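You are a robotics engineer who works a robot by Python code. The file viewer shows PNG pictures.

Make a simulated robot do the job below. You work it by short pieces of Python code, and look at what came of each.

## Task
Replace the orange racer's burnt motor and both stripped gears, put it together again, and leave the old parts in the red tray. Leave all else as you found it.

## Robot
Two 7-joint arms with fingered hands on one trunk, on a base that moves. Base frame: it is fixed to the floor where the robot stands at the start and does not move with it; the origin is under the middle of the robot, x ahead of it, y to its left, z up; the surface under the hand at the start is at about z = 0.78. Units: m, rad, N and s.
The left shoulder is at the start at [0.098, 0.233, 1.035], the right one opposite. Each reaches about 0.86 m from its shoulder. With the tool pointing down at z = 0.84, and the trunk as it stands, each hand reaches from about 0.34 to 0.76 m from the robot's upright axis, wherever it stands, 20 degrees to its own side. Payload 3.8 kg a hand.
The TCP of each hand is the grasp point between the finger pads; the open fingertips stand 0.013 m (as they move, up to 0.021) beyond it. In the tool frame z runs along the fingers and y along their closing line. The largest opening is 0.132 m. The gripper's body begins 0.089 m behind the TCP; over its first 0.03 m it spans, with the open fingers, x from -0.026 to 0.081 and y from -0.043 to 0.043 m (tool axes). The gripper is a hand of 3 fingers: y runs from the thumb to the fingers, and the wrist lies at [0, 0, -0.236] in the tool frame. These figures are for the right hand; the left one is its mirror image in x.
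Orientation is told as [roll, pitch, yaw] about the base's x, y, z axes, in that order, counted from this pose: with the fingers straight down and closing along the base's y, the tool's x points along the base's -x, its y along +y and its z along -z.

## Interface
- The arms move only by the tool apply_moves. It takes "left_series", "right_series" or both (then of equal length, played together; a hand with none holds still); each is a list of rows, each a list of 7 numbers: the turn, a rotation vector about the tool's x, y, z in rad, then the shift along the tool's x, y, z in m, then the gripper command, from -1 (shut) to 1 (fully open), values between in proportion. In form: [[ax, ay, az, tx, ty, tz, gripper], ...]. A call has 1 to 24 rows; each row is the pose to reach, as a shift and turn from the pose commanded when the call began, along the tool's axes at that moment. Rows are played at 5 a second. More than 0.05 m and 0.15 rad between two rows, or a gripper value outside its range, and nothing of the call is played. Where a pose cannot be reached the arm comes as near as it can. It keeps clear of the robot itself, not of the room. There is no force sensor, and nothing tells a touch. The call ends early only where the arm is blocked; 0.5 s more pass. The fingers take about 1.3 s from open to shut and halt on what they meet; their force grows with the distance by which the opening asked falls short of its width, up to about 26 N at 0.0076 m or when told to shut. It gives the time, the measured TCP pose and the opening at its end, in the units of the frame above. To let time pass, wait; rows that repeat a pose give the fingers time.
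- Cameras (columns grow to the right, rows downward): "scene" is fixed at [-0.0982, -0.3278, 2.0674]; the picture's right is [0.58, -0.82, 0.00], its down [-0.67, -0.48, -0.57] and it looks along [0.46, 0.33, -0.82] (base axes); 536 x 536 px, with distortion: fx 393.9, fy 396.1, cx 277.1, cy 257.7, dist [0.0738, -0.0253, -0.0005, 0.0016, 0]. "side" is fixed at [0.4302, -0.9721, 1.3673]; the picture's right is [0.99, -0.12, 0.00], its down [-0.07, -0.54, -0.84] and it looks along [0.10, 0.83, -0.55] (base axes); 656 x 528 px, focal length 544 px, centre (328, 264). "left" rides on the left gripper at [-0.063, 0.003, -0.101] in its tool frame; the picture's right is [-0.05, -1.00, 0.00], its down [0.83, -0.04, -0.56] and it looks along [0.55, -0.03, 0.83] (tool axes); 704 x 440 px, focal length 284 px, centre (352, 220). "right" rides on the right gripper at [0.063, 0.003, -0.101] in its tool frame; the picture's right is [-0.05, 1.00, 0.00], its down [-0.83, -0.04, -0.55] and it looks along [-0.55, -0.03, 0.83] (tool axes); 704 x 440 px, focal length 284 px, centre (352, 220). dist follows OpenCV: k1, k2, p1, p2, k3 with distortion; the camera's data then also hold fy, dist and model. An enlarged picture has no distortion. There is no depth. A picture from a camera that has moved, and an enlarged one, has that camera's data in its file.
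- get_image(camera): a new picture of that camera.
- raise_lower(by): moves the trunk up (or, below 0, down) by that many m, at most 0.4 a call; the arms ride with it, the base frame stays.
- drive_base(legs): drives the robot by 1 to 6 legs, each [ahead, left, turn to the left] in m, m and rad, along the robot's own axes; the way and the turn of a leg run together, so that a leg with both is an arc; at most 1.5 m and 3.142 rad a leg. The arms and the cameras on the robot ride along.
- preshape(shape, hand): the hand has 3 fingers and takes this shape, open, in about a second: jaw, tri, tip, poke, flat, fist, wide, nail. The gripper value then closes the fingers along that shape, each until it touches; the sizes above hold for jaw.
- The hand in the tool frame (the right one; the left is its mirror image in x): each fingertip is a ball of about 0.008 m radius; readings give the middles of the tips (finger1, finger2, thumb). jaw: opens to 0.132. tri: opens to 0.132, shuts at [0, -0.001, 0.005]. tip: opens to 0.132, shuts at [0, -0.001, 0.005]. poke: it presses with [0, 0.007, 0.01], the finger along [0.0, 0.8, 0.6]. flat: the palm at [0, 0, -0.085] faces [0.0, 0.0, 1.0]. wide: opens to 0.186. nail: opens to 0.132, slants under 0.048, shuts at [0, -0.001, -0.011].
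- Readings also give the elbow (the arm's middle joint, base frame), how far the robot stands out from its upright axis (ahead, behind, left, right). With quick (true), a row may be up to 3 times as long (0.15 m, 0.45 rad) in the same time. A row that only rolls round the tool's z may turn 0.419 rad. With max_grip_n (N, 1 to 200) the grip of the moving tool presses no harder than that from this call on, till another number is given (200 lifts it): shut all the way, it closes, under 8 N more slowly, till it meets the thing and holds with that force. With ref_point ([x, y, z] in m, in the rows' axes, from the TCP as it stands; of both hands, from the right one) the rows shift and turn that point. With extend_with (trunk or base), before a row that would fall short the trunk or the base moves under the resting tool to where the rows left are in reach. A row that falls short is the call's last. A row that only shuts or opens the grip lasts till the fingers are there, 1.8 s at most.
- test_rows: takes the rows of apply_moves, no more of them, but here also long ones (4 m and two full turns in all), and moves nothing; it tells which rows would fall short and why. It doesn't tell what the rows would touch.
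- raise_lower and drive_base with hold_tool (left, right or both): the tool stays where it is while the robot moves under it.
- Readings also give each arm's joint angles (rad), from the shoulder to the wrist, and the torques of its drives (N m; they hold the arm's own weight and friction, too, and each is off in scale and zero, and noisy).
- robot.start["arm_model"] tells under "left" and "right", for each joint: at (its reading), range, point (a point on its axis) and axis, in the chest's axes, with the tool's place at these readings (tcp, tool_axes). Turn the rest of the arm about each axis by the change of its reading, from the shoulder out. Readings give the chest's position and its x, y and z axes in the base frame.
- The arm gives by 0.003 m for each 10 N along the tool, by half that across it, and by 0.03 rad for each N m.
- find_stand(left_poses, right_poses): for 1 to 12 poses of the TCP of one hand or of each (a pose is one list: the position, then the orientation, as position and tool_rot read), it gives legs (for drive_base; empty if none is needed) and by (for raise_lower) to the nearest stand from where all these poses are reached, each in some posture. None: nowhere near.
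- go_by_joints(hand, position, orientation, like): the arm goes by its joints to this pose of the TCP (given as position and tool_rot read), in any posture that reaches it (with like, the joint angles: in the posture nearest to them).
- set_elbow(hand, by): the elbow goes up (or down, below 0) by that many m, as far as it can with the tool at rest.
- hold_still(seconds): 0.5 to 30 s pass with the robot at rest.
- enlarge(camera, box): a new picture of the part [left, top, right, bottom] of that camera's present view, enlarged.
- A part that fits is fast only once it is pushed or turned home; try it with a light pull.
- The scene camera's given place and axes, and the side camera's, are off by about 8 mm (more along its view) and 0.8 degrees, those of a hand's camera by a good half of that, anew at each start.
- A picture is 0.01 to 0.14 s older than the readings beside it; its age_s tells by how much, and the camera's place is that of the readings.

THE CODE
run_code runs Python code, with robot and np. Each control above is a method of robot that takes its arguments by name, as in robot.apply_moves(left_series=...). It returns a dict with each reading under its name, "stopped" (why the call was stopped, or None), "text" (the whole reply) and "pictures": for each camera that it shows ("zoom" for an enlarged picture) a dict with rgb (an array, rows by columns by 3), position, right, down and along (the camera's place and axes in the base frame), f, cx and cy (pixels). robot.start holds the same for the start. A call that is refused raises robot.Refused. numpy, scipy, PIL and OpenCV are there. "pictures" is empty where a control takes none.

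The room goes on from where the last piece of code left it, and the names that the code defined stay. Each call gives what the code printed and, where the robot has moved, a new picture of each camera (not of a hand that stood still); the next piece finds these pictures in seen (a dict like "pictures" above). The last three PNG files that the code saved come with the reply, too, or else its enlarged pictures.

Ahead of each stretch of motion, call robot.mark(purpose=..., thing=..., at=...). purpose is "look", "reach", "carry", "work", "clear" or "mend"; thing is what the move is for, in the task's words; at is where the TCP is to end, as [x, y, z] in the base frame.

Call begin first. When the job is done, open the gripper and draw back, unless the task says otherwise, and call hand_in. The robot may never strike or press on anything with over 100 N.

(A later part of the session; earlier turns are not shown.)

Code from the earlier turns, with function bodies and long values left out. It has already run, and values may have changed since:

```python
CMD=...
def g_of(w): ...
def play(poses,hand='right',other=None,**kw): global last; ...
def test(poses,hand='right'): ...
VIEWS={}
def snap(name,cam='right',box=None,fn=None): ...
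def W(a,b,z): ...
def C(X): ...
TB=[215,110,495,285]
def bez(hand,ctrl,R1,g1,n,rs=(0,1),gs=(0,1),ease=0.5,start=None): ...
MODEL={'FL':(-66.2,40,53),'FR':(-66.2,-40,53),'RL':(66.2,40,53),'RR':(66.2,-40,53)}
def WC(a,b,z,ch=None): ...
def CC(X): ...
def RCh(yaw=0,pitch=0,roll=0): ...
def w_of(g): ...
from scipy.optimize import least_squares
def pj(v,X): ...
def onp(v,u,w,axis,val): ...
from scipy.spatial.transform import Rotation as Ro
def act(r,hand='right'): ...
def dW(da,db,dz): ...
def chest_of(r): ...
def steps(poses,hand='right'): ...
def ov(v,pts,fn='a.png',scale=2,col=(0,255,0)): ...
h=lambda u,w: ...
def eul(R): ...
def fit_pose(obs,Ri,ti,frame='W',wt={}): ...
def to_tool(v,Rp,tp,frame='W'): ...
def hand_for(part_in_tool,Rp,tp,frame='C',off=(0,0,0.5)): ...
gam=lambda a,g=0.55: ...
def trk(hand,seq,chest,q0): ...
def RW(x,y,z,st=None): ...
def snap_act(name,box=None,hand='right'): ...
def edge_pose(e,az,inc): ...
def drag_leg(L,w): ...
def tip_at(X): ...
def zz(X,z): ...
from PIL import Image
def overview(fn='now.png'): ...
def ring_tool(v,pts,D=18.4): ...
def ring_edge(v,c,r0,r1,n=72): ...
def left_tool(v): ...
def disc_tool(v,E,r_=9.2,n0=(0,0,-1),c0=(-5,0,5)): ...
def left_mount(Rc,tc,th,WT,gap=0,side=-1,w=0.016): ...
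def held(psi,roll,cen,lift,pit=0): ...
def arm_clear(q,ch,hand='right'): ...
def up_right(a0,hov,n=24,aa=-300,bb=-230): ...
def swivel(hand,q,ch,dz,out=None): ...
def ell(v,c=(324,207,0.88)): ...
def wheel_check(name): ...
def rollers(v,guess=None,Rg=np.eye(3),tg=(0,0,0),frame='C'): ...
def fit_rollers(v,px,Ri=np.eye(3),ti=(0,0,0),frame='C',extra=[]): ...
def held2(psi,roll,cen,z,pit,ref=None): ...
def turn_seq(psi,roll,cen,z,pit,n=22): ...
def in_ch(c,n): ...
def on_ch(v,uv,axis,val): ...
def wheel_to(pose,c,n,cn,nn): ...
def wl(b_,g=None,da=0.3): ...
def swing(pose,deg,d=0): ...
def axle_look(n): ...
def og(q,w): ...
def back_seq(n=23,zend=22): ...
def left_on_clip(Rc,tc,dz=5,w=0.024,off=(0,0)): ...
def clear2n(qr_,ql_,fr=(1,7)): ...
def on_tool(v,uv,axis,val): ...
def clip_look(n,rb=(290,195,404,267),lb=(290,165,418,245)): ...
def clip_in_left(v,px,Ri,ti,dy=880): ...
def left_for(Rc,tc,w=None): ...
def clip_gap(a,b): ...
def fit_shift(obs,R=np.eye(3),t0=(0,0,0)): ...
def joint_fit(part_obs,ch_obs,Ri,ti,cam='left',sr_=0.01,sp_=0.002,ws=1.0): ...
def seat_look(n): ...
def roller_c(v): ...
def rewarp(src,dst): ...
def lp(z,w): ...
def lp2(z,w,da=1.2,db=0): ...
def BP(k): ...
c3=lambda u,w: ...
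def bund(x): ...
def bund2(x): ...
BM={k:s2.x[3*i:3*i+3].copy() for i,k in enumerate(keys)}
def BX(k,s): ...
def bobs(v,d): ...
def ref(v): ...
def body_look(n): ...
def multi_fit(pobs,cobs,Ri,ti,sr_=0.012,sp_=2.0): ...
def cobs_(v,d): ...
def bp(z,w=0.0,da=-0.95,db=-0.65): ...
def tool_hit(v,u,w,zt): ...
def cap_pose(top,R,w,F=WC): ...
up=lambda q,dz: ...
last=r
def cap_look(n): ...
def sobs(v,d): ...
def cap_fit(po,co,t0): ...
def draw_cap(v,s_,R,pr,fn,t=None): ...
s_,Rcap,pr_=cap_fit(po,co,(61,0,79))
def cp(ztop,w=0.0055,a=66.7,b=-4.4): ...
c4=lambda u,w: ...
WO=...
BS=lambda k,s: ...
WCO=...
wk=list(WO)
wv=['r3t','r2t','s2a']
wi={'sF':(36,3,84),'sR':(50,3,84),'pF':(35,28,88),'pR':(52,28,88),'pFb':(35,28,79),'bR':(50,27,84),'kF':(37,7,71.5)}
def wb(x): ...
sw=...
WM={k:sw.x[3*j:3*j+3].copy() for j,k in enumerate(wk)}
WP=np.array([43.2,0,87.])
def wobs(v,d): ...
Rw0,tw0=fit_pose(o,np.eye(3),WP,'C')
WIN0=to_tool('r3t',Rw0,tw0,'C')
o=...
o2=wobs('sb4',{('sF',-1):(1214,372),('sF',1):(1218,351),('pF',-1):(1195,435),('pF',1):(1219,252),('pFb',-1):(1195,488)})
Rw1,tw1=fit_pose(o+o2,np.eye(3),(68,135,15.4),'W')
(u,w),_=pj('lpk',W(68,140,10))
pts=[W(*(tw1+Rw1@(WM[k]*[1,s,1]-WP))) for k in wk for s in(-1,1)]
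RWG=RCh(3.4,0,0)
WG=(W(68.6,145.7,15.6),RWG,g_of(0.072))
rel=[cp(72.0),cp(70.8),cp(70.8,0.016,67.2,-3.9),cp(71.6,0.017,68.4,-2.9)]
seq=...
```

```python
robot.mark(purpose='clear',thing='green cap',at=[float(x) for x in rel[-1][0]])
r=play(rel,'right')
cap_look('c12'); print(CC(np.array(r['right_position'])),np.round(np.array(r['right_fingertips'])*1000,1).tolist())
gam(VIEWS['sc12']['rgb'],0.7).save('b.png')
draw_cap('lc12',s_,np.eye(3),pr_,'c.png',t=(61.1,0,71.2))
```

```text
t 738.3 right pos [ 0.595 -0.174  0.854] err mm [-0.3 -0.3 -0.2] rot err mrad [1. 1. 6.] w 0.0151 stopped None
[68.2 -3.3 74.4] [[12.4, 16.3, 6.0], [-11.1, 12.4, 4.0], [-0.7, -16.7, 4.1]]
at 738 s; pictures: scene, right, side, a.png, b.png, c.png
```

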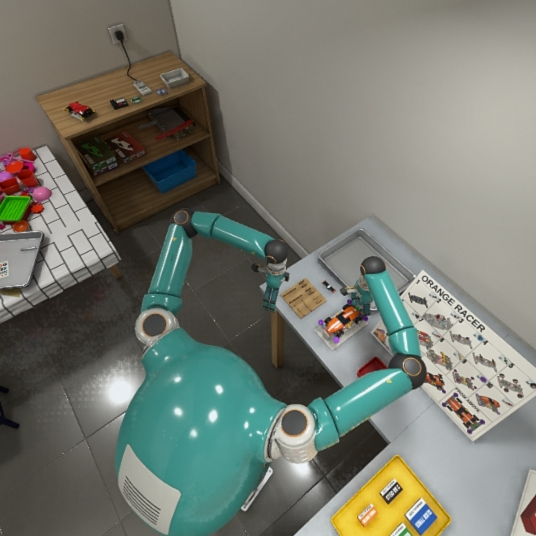

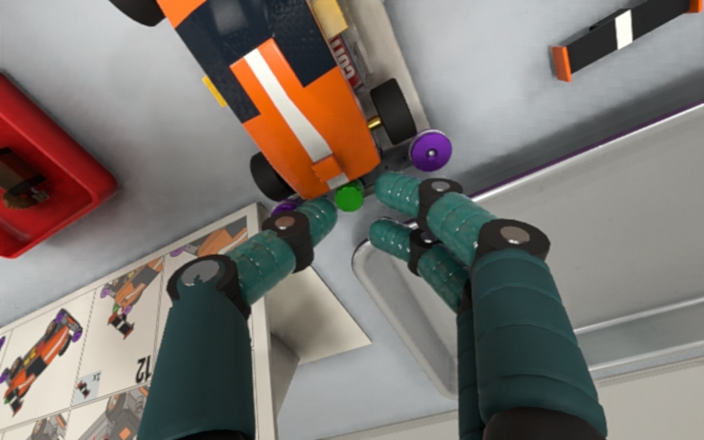

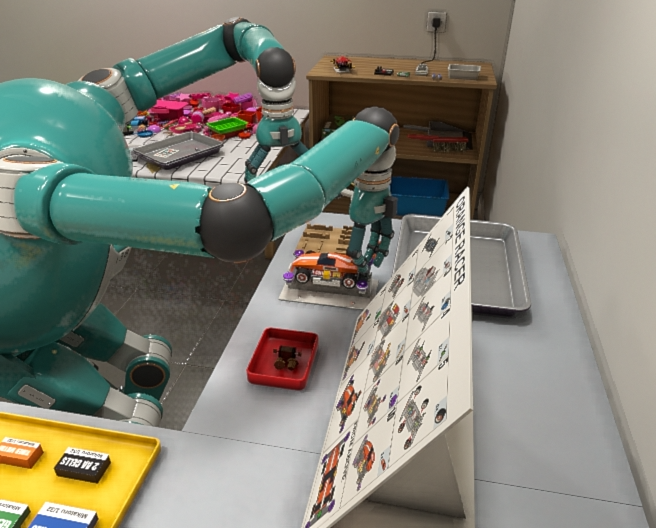

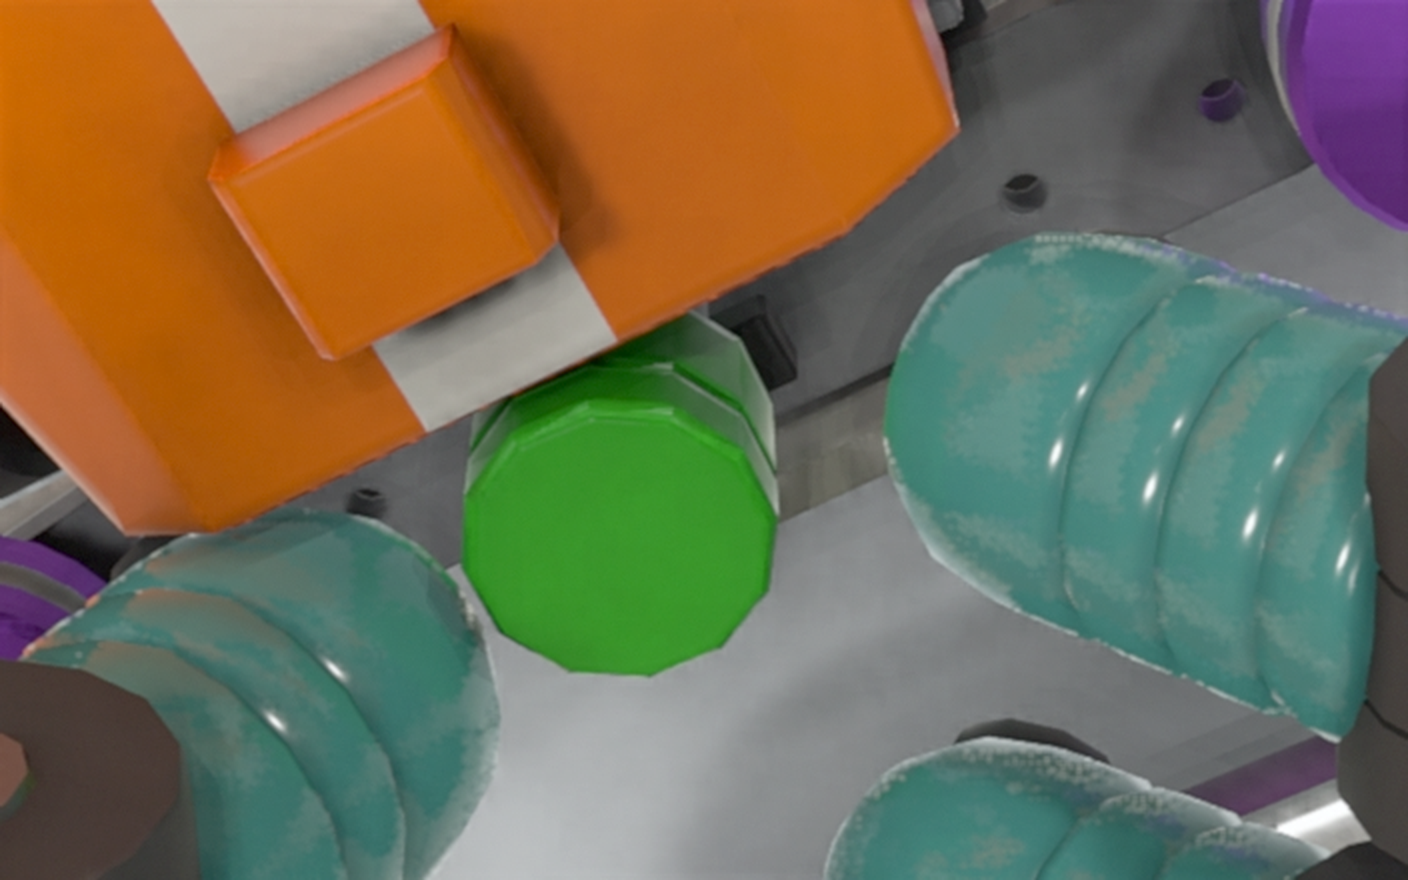

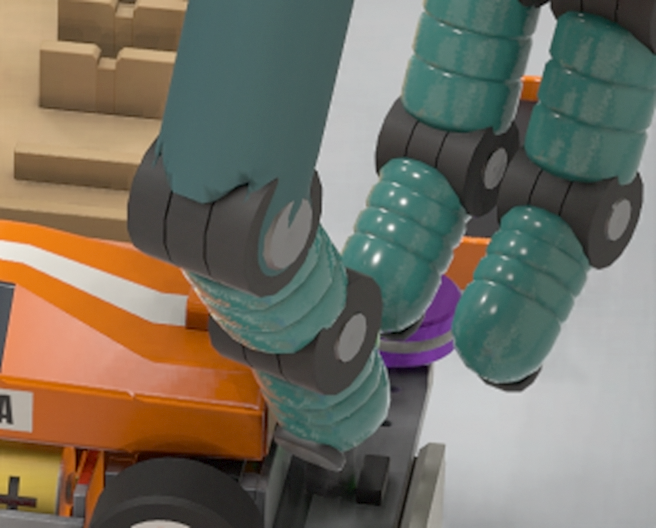

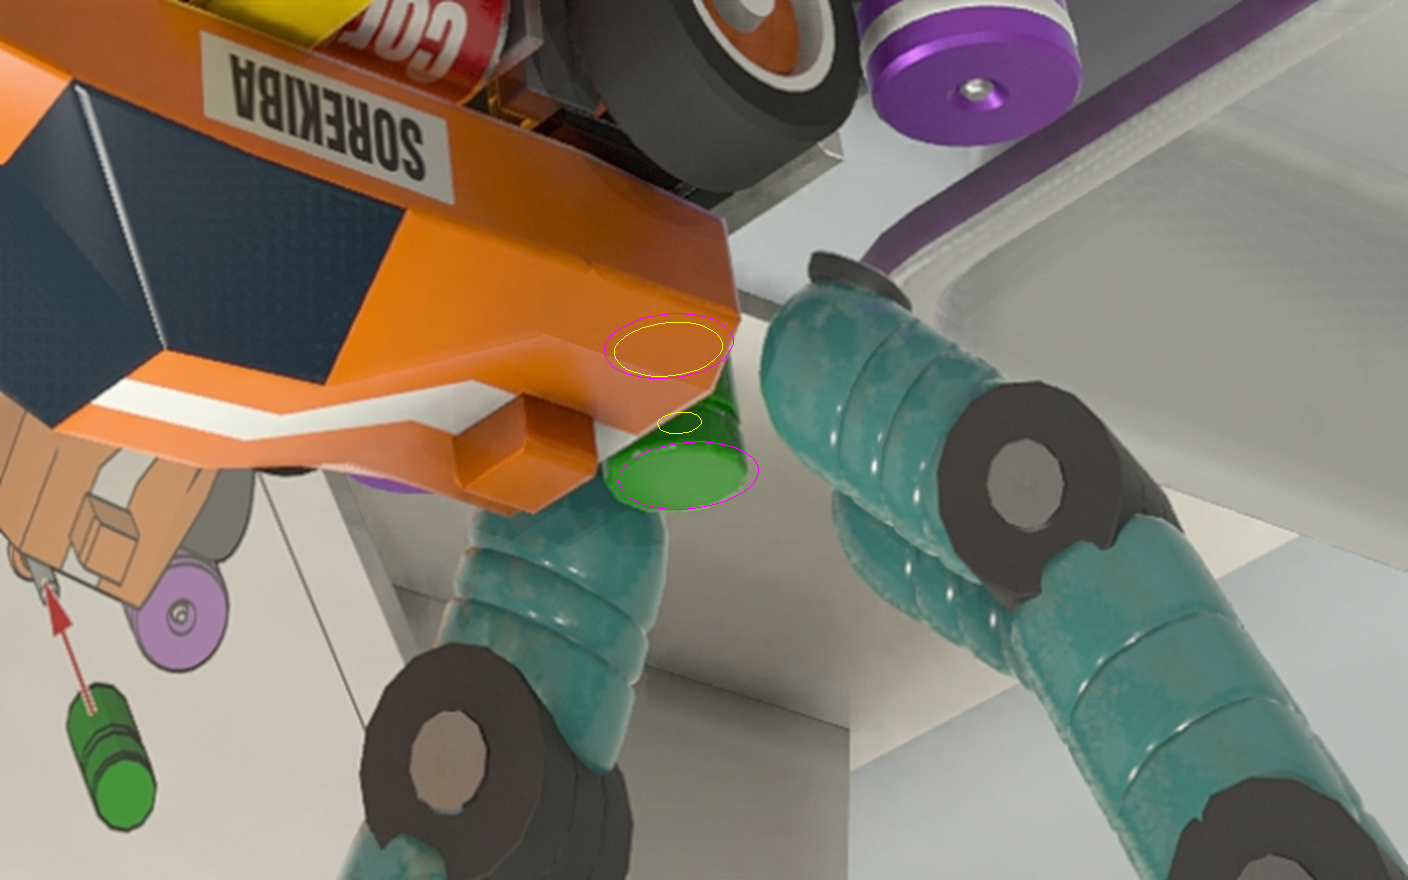

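```python
seq=[cp(76,0.017,68.7,-3.3),cp(84,0.018,68.8,-3.2)]
seq+=bez('right',[WC(69,-2,120),WC(69,70,125),WG[0]+dW(0,0,100),WG[0]+dW(0,0,26)],RWG,g_of(0.072),16,rs=(0.15,0.7),gs=(0.15,0.65),start=seq[-1],ease=0.6)
robot.mark(purpose='reach',thing='rear wing',at=[float(x) for x in WG[0]])
r=play(seq,'right')
snap_act('rw1',TB); snap('sw1','side',[280,222,380,302])
gam(VIEWS['rw1']['rgb'],0.6).resize((1408,880),Image.LANCZOS).save('a.png')
ov('sw1',[WC(*MODEL[k]) for k in ('FR','FL','RR','RL')]+[WC(61,0,71.2)],'b.png')
print(C(np.array(r['right_position'])),C(CMD['right'][0]),eul(act(r)[1]))
```

```text
t 742.2 right pos [ 0.641 -0.032  0.82 ] err mm [ 0.9  0.3 -1.7] rot err mrad [0. 2. 3.] w 0.0719 stopped None
[ 69.3 146.3  39.9] [ 68.6 145.7  41.6] [ 3.6  0.1 -0. ]
at 742 s; pictures: scene, right, side, a.png, b.png
```

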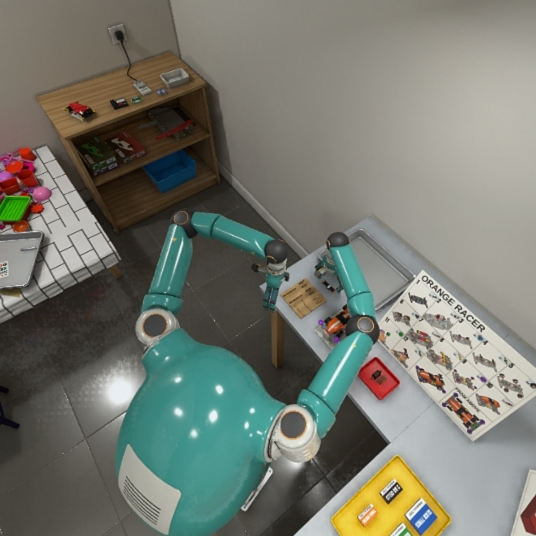

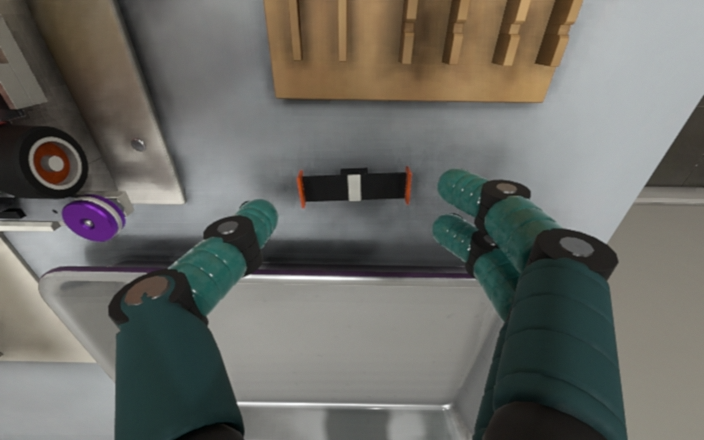

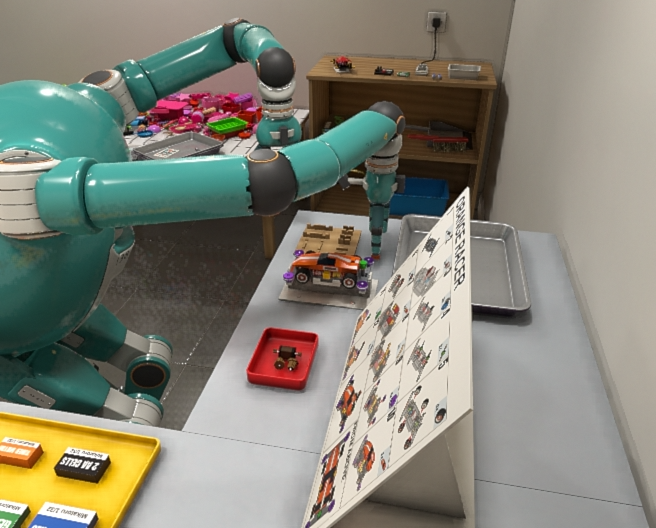

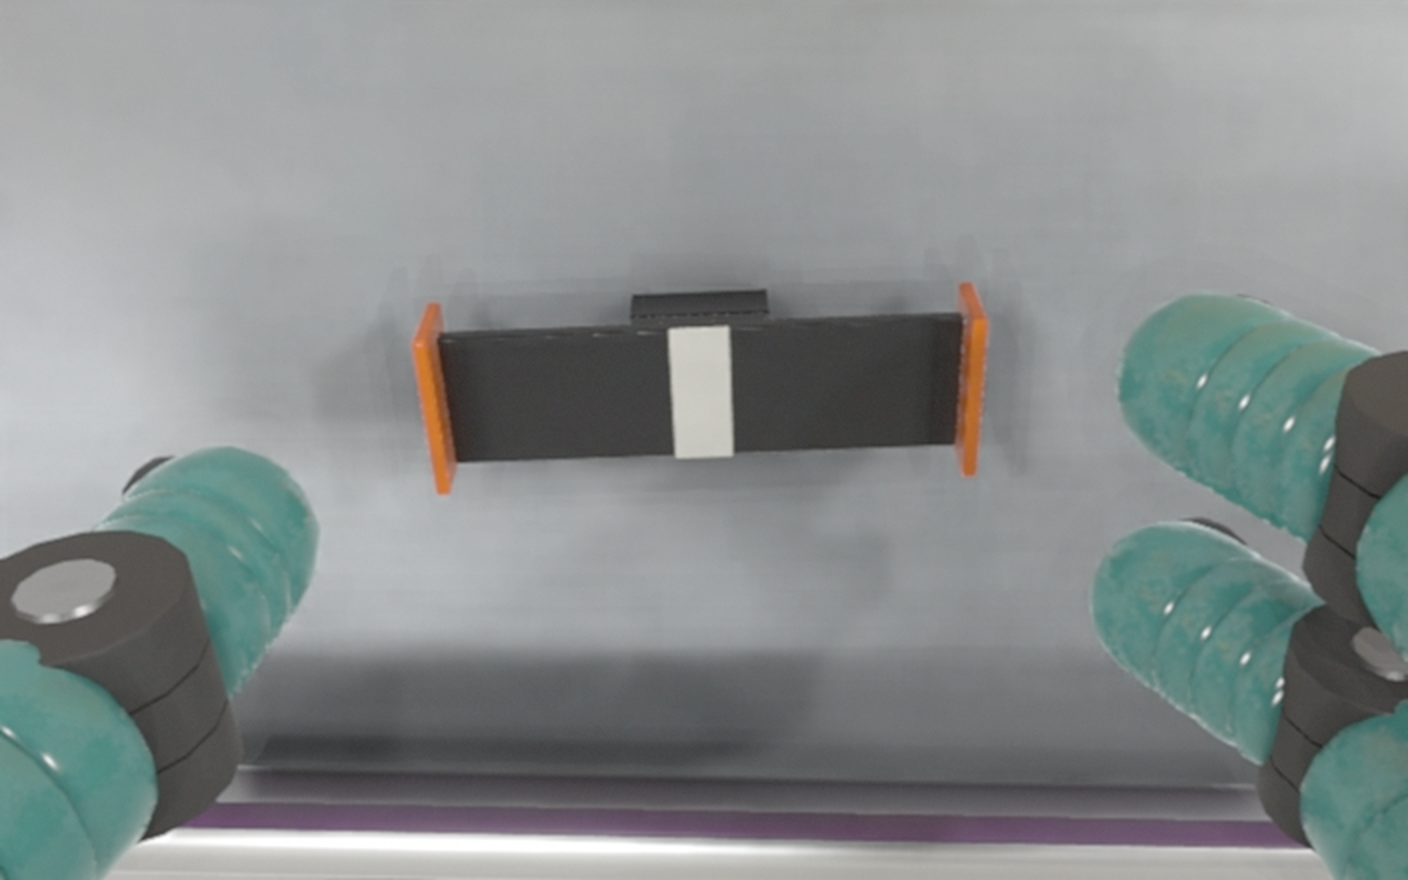

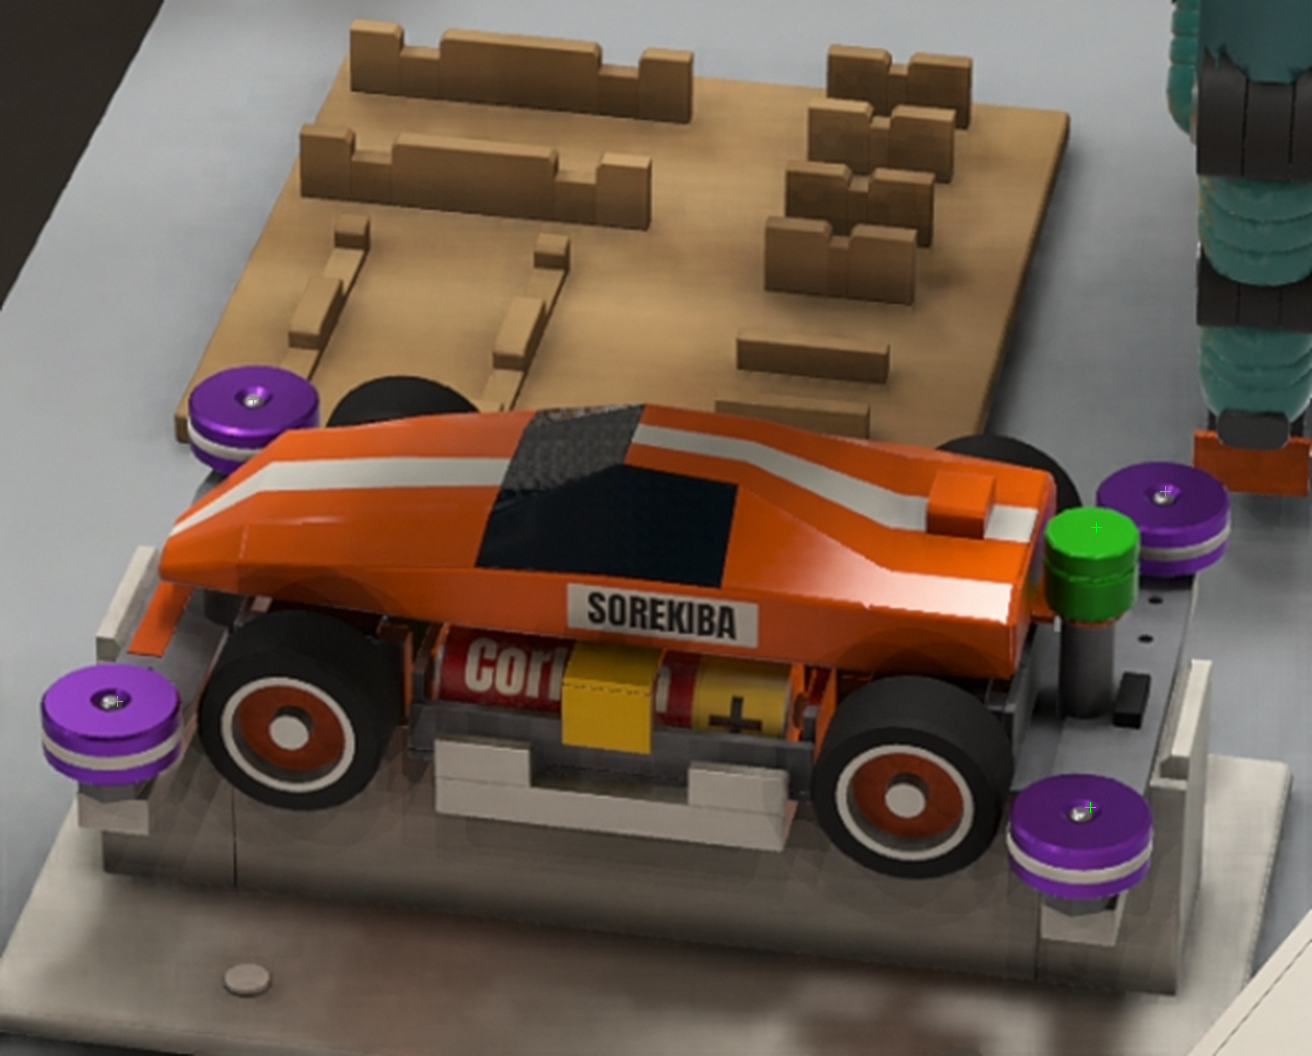

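```python
o=wobs('rw1',{('sF',-1):(668,328),('sF',1):(730,326),('sR',-1):(675,458),('sR',1):(734,456),('pF',-1):(414,343),('pF',1):(989,319),('pR',-1):(437,494),('pR',1):(976,474),('pFb',-1):(428,305),('pFb',1):(972,284),('bR',-1):(457,462),('bR',1):(954,443),('kF',-1):(632,296),('kF',1):(767,290)})
Rw1,tw1=fit_pose(o,np.eye(3),(68,145,15.4),'W')
Rt_,tt_=to_tool('rw1',Rw1,tw1,'W'); print(np.round(tt_,2))
pg,Rg_=hand_for(WIN0,Ro.from_euler('z',Ro.from_matrix(Rw1).as_euler('ZYX')[0]).as_matrix(),tw1,'W',off=(0,0,0)); print(C(pg),eul(Rg_))
A=Image.fromarray(rewarp('s2a','sw1')); B=Image.fromarray(VIEWS['sw1']['rgb'])
S=Image.new('RGB',(1600,800))
for i,im in enumerate((A,B)): S.paste(gam(np.array(im.crop((440,200,640,400))),0.7).resize((800,800),Image.LANCZOS),(800*i,0))
S.save('a.png')
```

```text
t [ 69.32 146.2   14.41] zyx [ 3.2  0.4 -0.6] res [ 0.  1.  0.  1.  0. -0.  0. -0. -0. -1. -1. -0.  1.  0. -1.  0. -0. -1.  0. -1. -0.  0.  1.  0.  0.  0. -1.  0.]
[-0.04 -0.06 25.49]
[ 69.5 145.7  14.8] [3.2 0.2 0.2]
at 742 s; pictures: a.png
```

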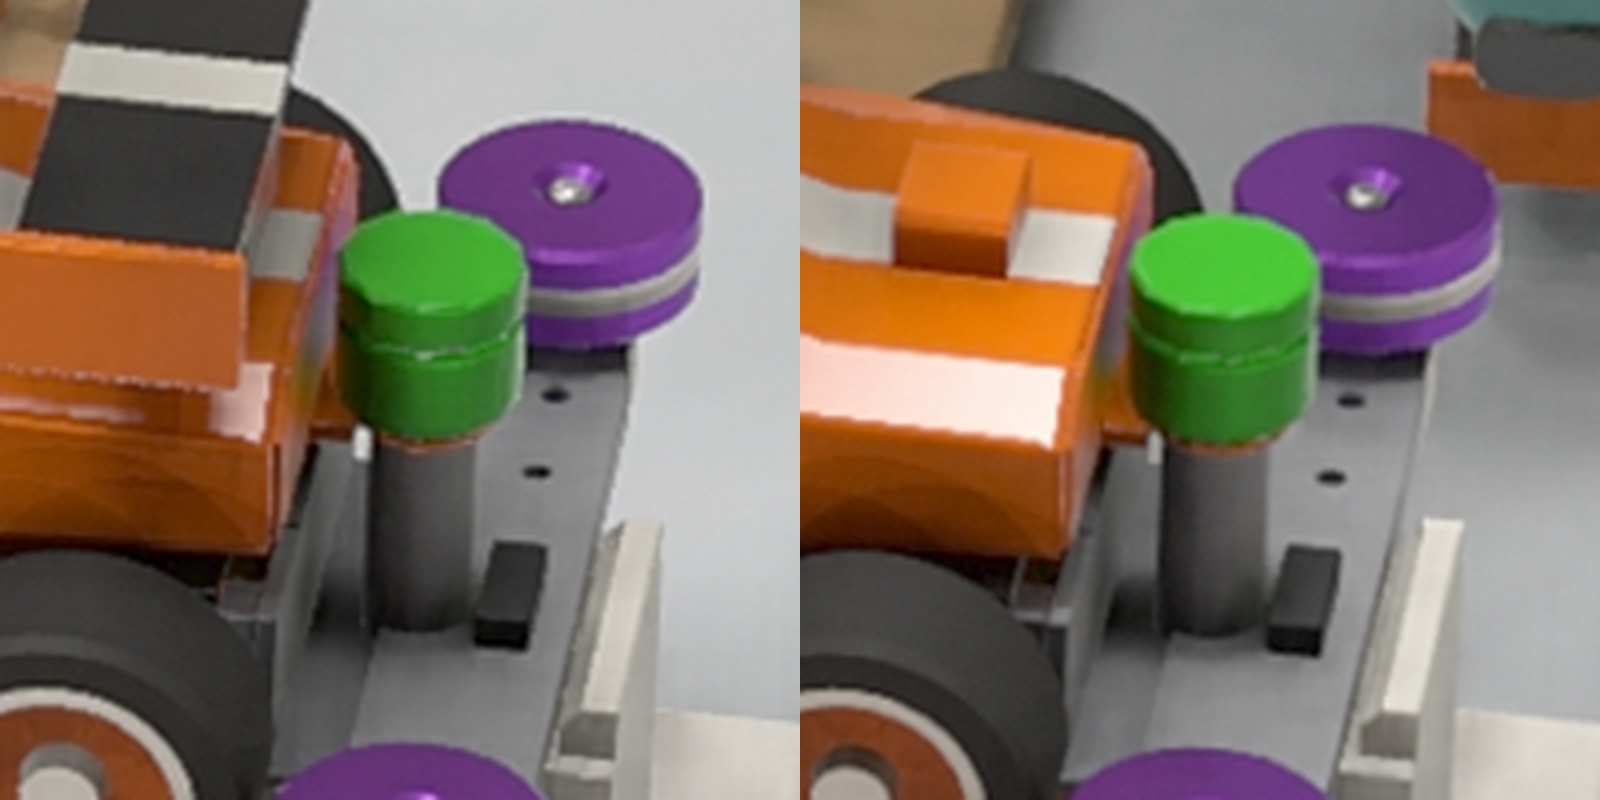

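```python
RWG=RCh(3.1,0,0); WG=(W(68.8,145.2,16.3),RWG,g_of(0.068))
r=play([og(up(WG,19),0.071),og(up(WG,11),0.070),og(up(WG,4),0.068),WG],'right')
snap_act('rw2',TB); snap('sw2','side',[345,222,405,270])
gam(VIEWS['rw2']['rgb'],0.6).resize((1408,880),Image.LANCZOS).save('a.png'); gam(VIEWS['sw2']['rgb'],0.7).save('b.png')
print(C(np.array(r['right_position'])),C(CMD['right'][0]),eul(act(r)[1]))
```

```text
t 743.3 right pos [ 0.642 -0.032  0.796] err mm [ 1.8  0.9 -0.4] rot err mrad [0. 0. 8.] w 0.0684 stopped None
[ 70.3 146.6  15.9] [ 68.8 145.2  16.3] [ 3.6  0.  -0. ]
at 743 s; pictures: scene, right, side, a.png, b.png
```

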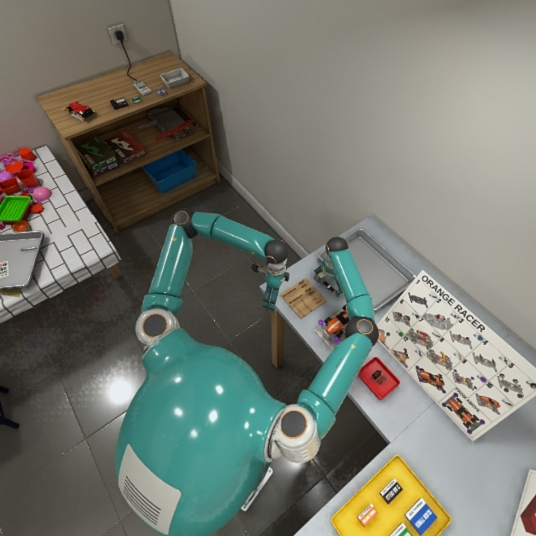

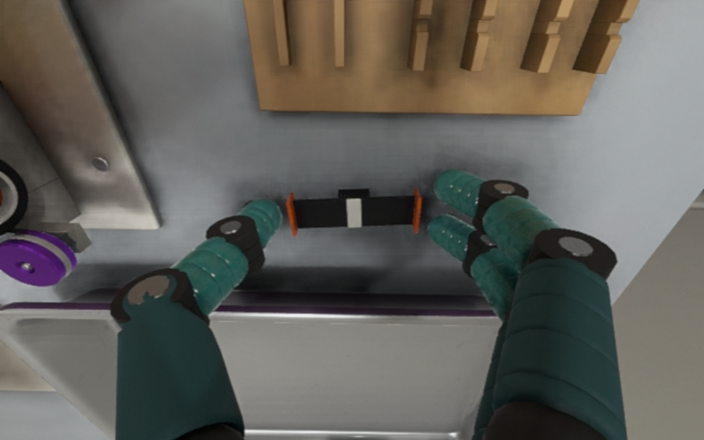

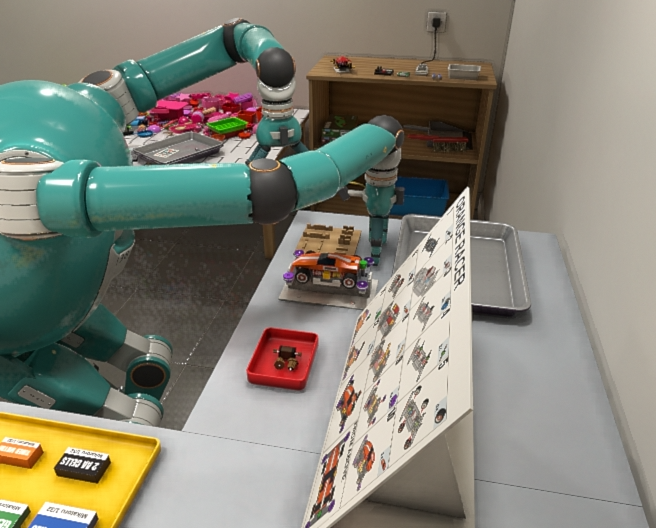

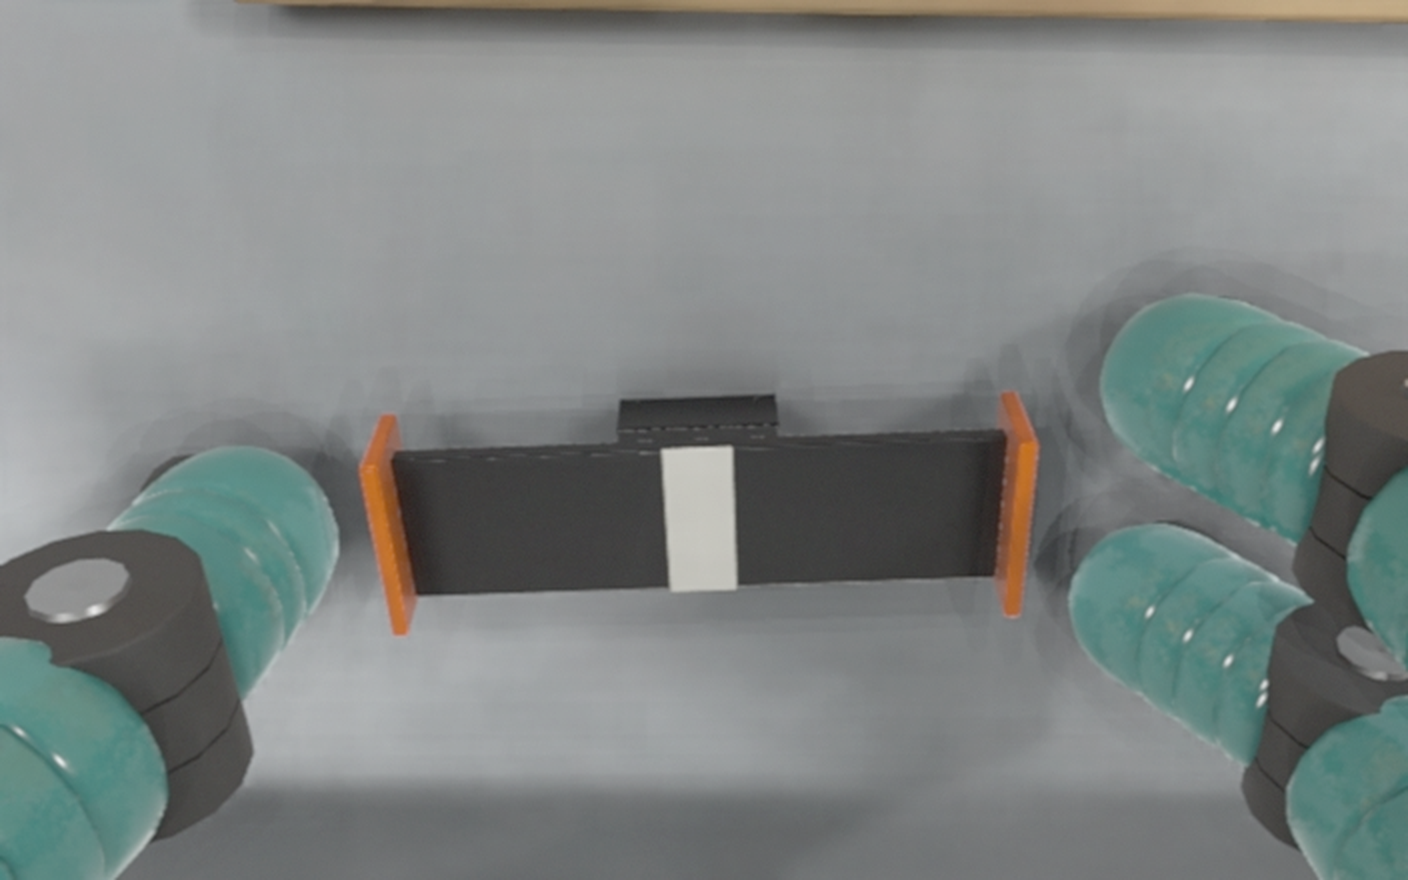

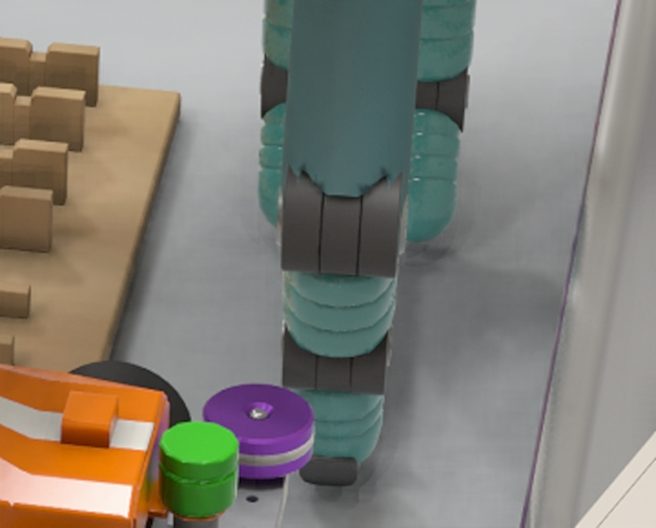

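```python
WG=(W(68.8,144.7,16.3),RWG,g_of(0.061))
r=play([WG,og(WG,0.0)],'right',max_grip_n=15)
snap_act('rw3',TB)
gam(VIEWS['rw3']['rgb'],0.6).resize((1408,880),Image.LANCZOS).save('a.png')
gam(VIEWS['r4t']['rgb'],0.6).resize((1408,880),Image.LANCZOS).save('b.png')
print(C(np.array(r['right_position'])),np.round(np.array(r['right_fingertips'])*1000,1).tolist())
```

```text
t 744.6 right pos [ 0.64  -0.033  0.796] err mm [ 0.5  0.2 -0.5] rot err mrad [0. 0. 8.] w 0.0516 stopped None
[ 69.2 145.1  15.8] [[11.2, 34.0, 4.9], [-12.0, 35.4, 5.1], [-0.7, -33.8, 3.8]]
at 745 s; pictures: scene, right, side, a.png, b.png
```

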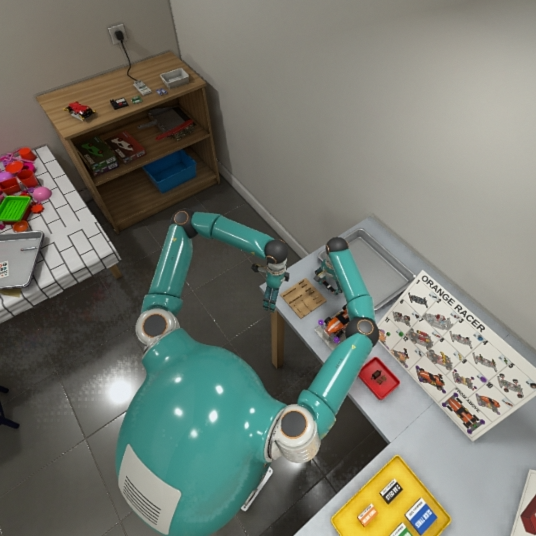

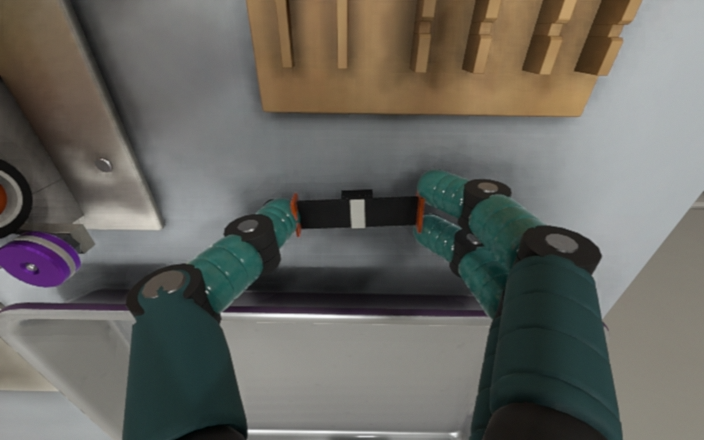

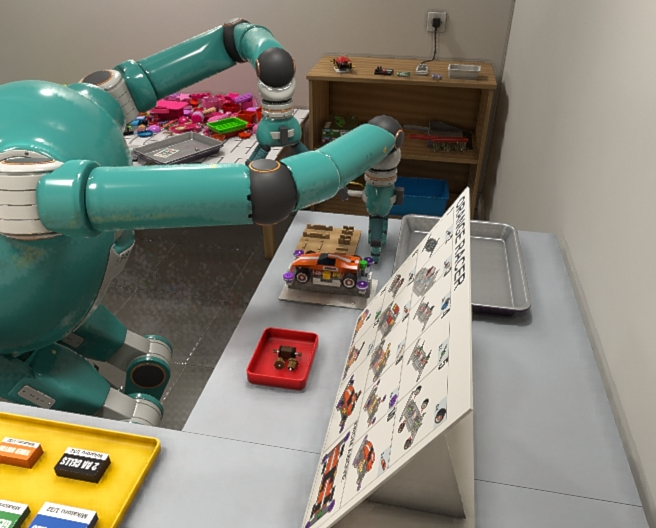

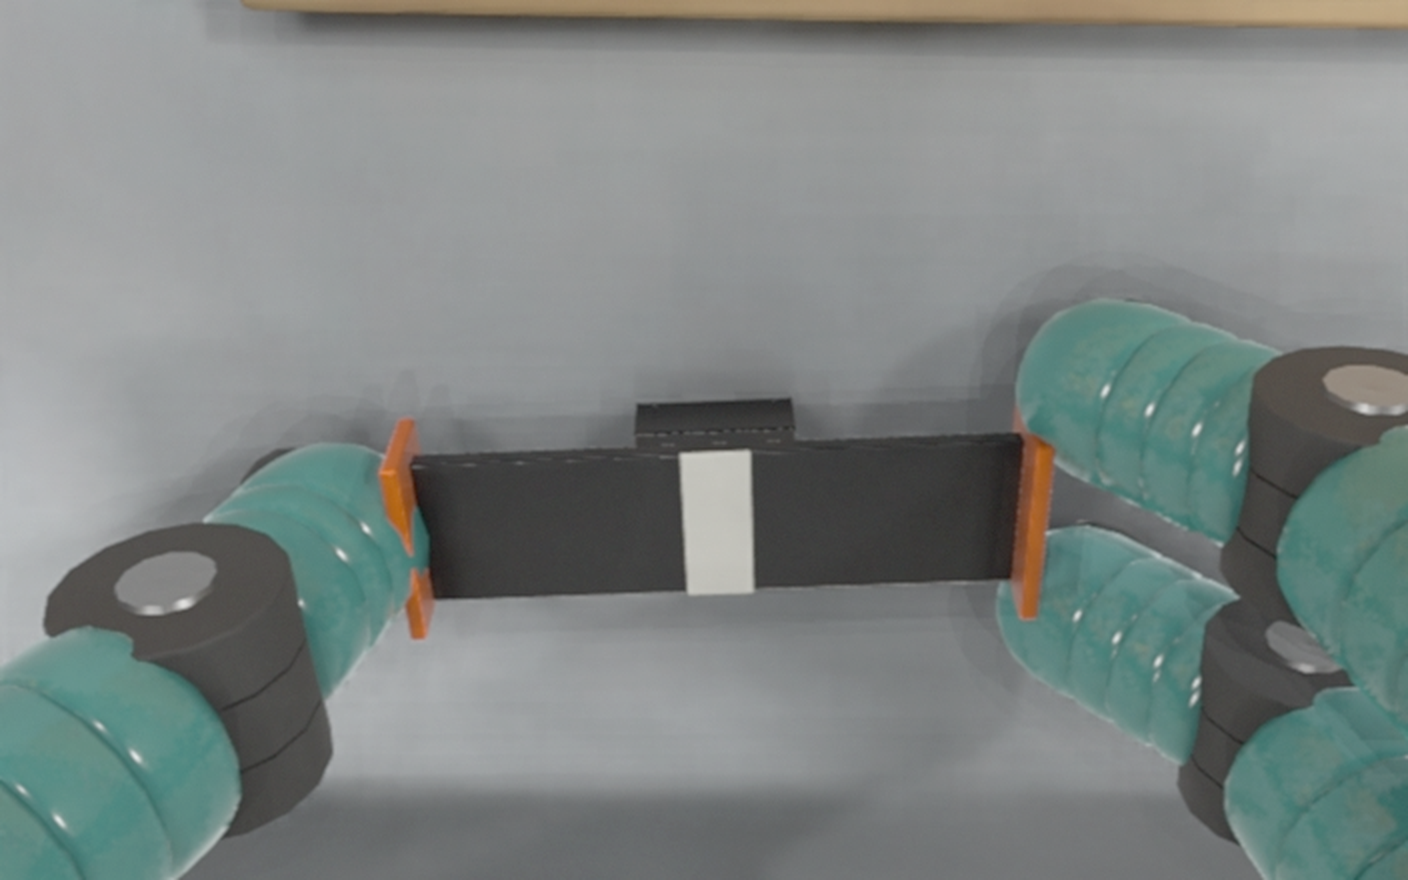

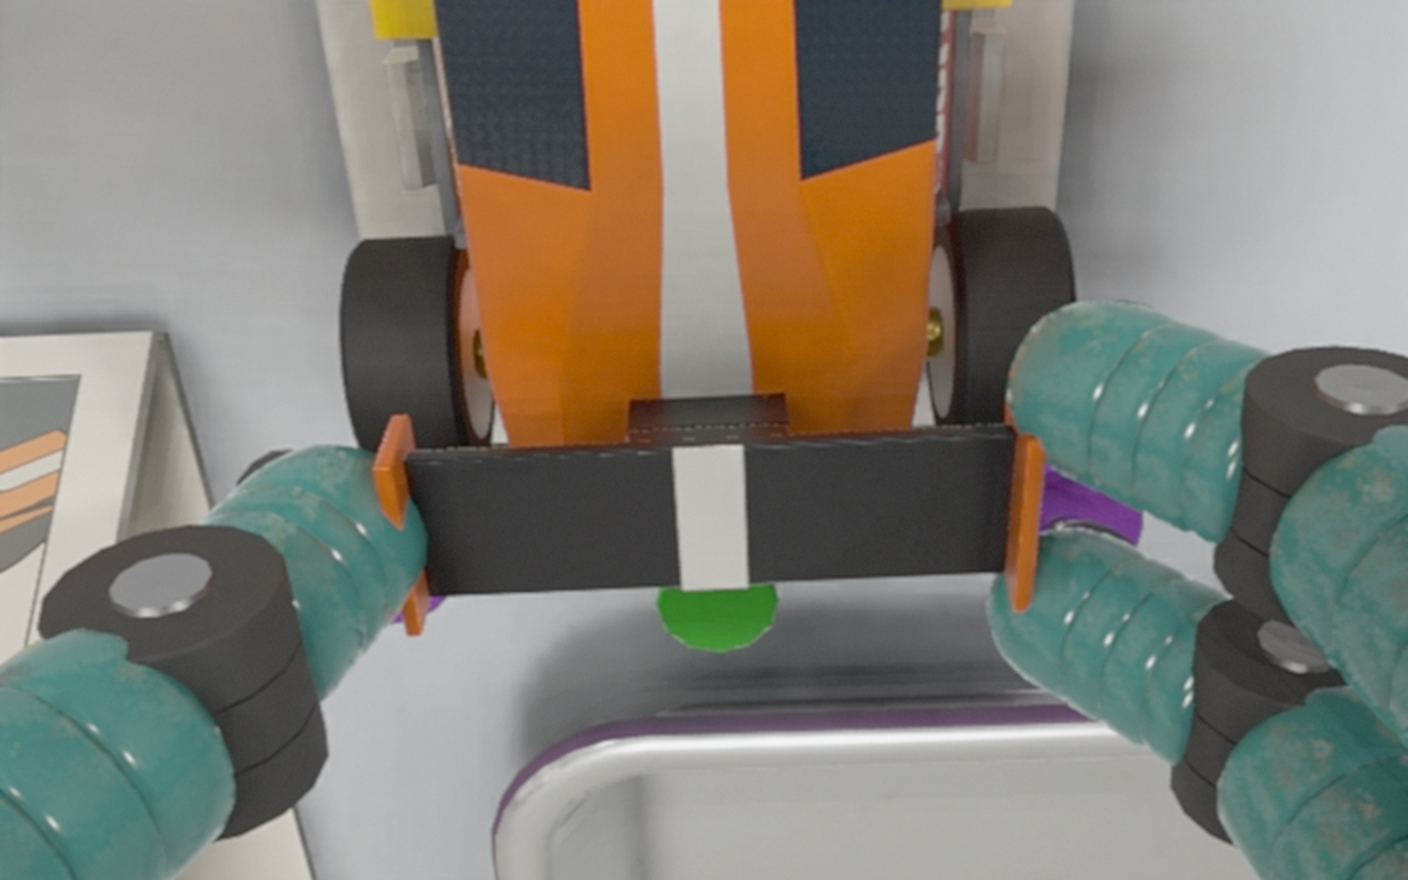

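```python
RWS=RCh(-0.3,0,0)
hv=(WC(42.4,-1.4,96.5),RWS,g_of(0.0))
robot.mark(purpose='carry',thing='rear wing',at=[float(x) for x in WC(42.4,-1.4,87)])
seq=bez('right',[WG[0]+dW(0,0,85),WC(55,80,130),WC(42.4,-1.4,132),hv[0]],RWS,None,18,rs=(0.2,0.8),ease=0.85)
print(steps(seq)); print([tuple(np.round(CC(p[0])).tolist()) for p in seq])
r=play(seq,'right')
def wing_look(n):
    snap_act('r'+n,TB); snap('s'+n,'side',[315,228,385,284])
    (u,w),_=pj('lpk',WC(43,0,78)); w=min(w,403); snap('l'+n,'left',[u-58,w-36,u+58,w+36])
    gam(VIEWS['r'+n]['rgb'],0.6).resize((1408,880),Image.LANCZOS).save('a.png'); gam(VIEWS['s'+n]['rgb'],0.7).resize((1312,1056),Image.LANCZOS).save('b.png'); gam(VIEWS['l'+n]['rgb'],0.6).resize((1408,880),Image.LANCZOS).save('c.png')
wing_look('w4'); print(CC(np.array(r['right_position'])),eul(act(r)[1]))
```

```text
(np.float64(0.0172786852855713), np.float64(0.0054945550525747735))
[(69.0, 144.0, 20.0), (69.0, 144.0, 26.0), (69.0, 143.0, 36.0), (68.0, 140.0, 47.0), (68.0, 136.0, 60.0), (66.0, 129.0, 73.0), (64.0, 120.0, 86.0), (62.0, 108.0, 97.0), (59.0, 93.0, 106.0), (56.0, 78.0, 113.0), (53.0, 62.0, 118.0), (50.0, 46.0, 120.0), (48.0, 31.0, 120.0), (46.0, 18.0, 117.0), (44.0, 8.0, 112.0), (43.0, 1.0, 106.0), (42.0, -1.0, 100.0), (42.0, -1.0, 96.0)]
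t 748.7 right pos [ 0.571 -0.164  0.876] err mm [-0.1 -0.  -0.3] rot err mrad [ 1.  2. -2.] w 0.0513 stopped None
[42.3 -1.5 96.2] [-0.4  0.1  0. ]
at 749 s; pictures: scene, right, side, a.png, b.png, c.png
```

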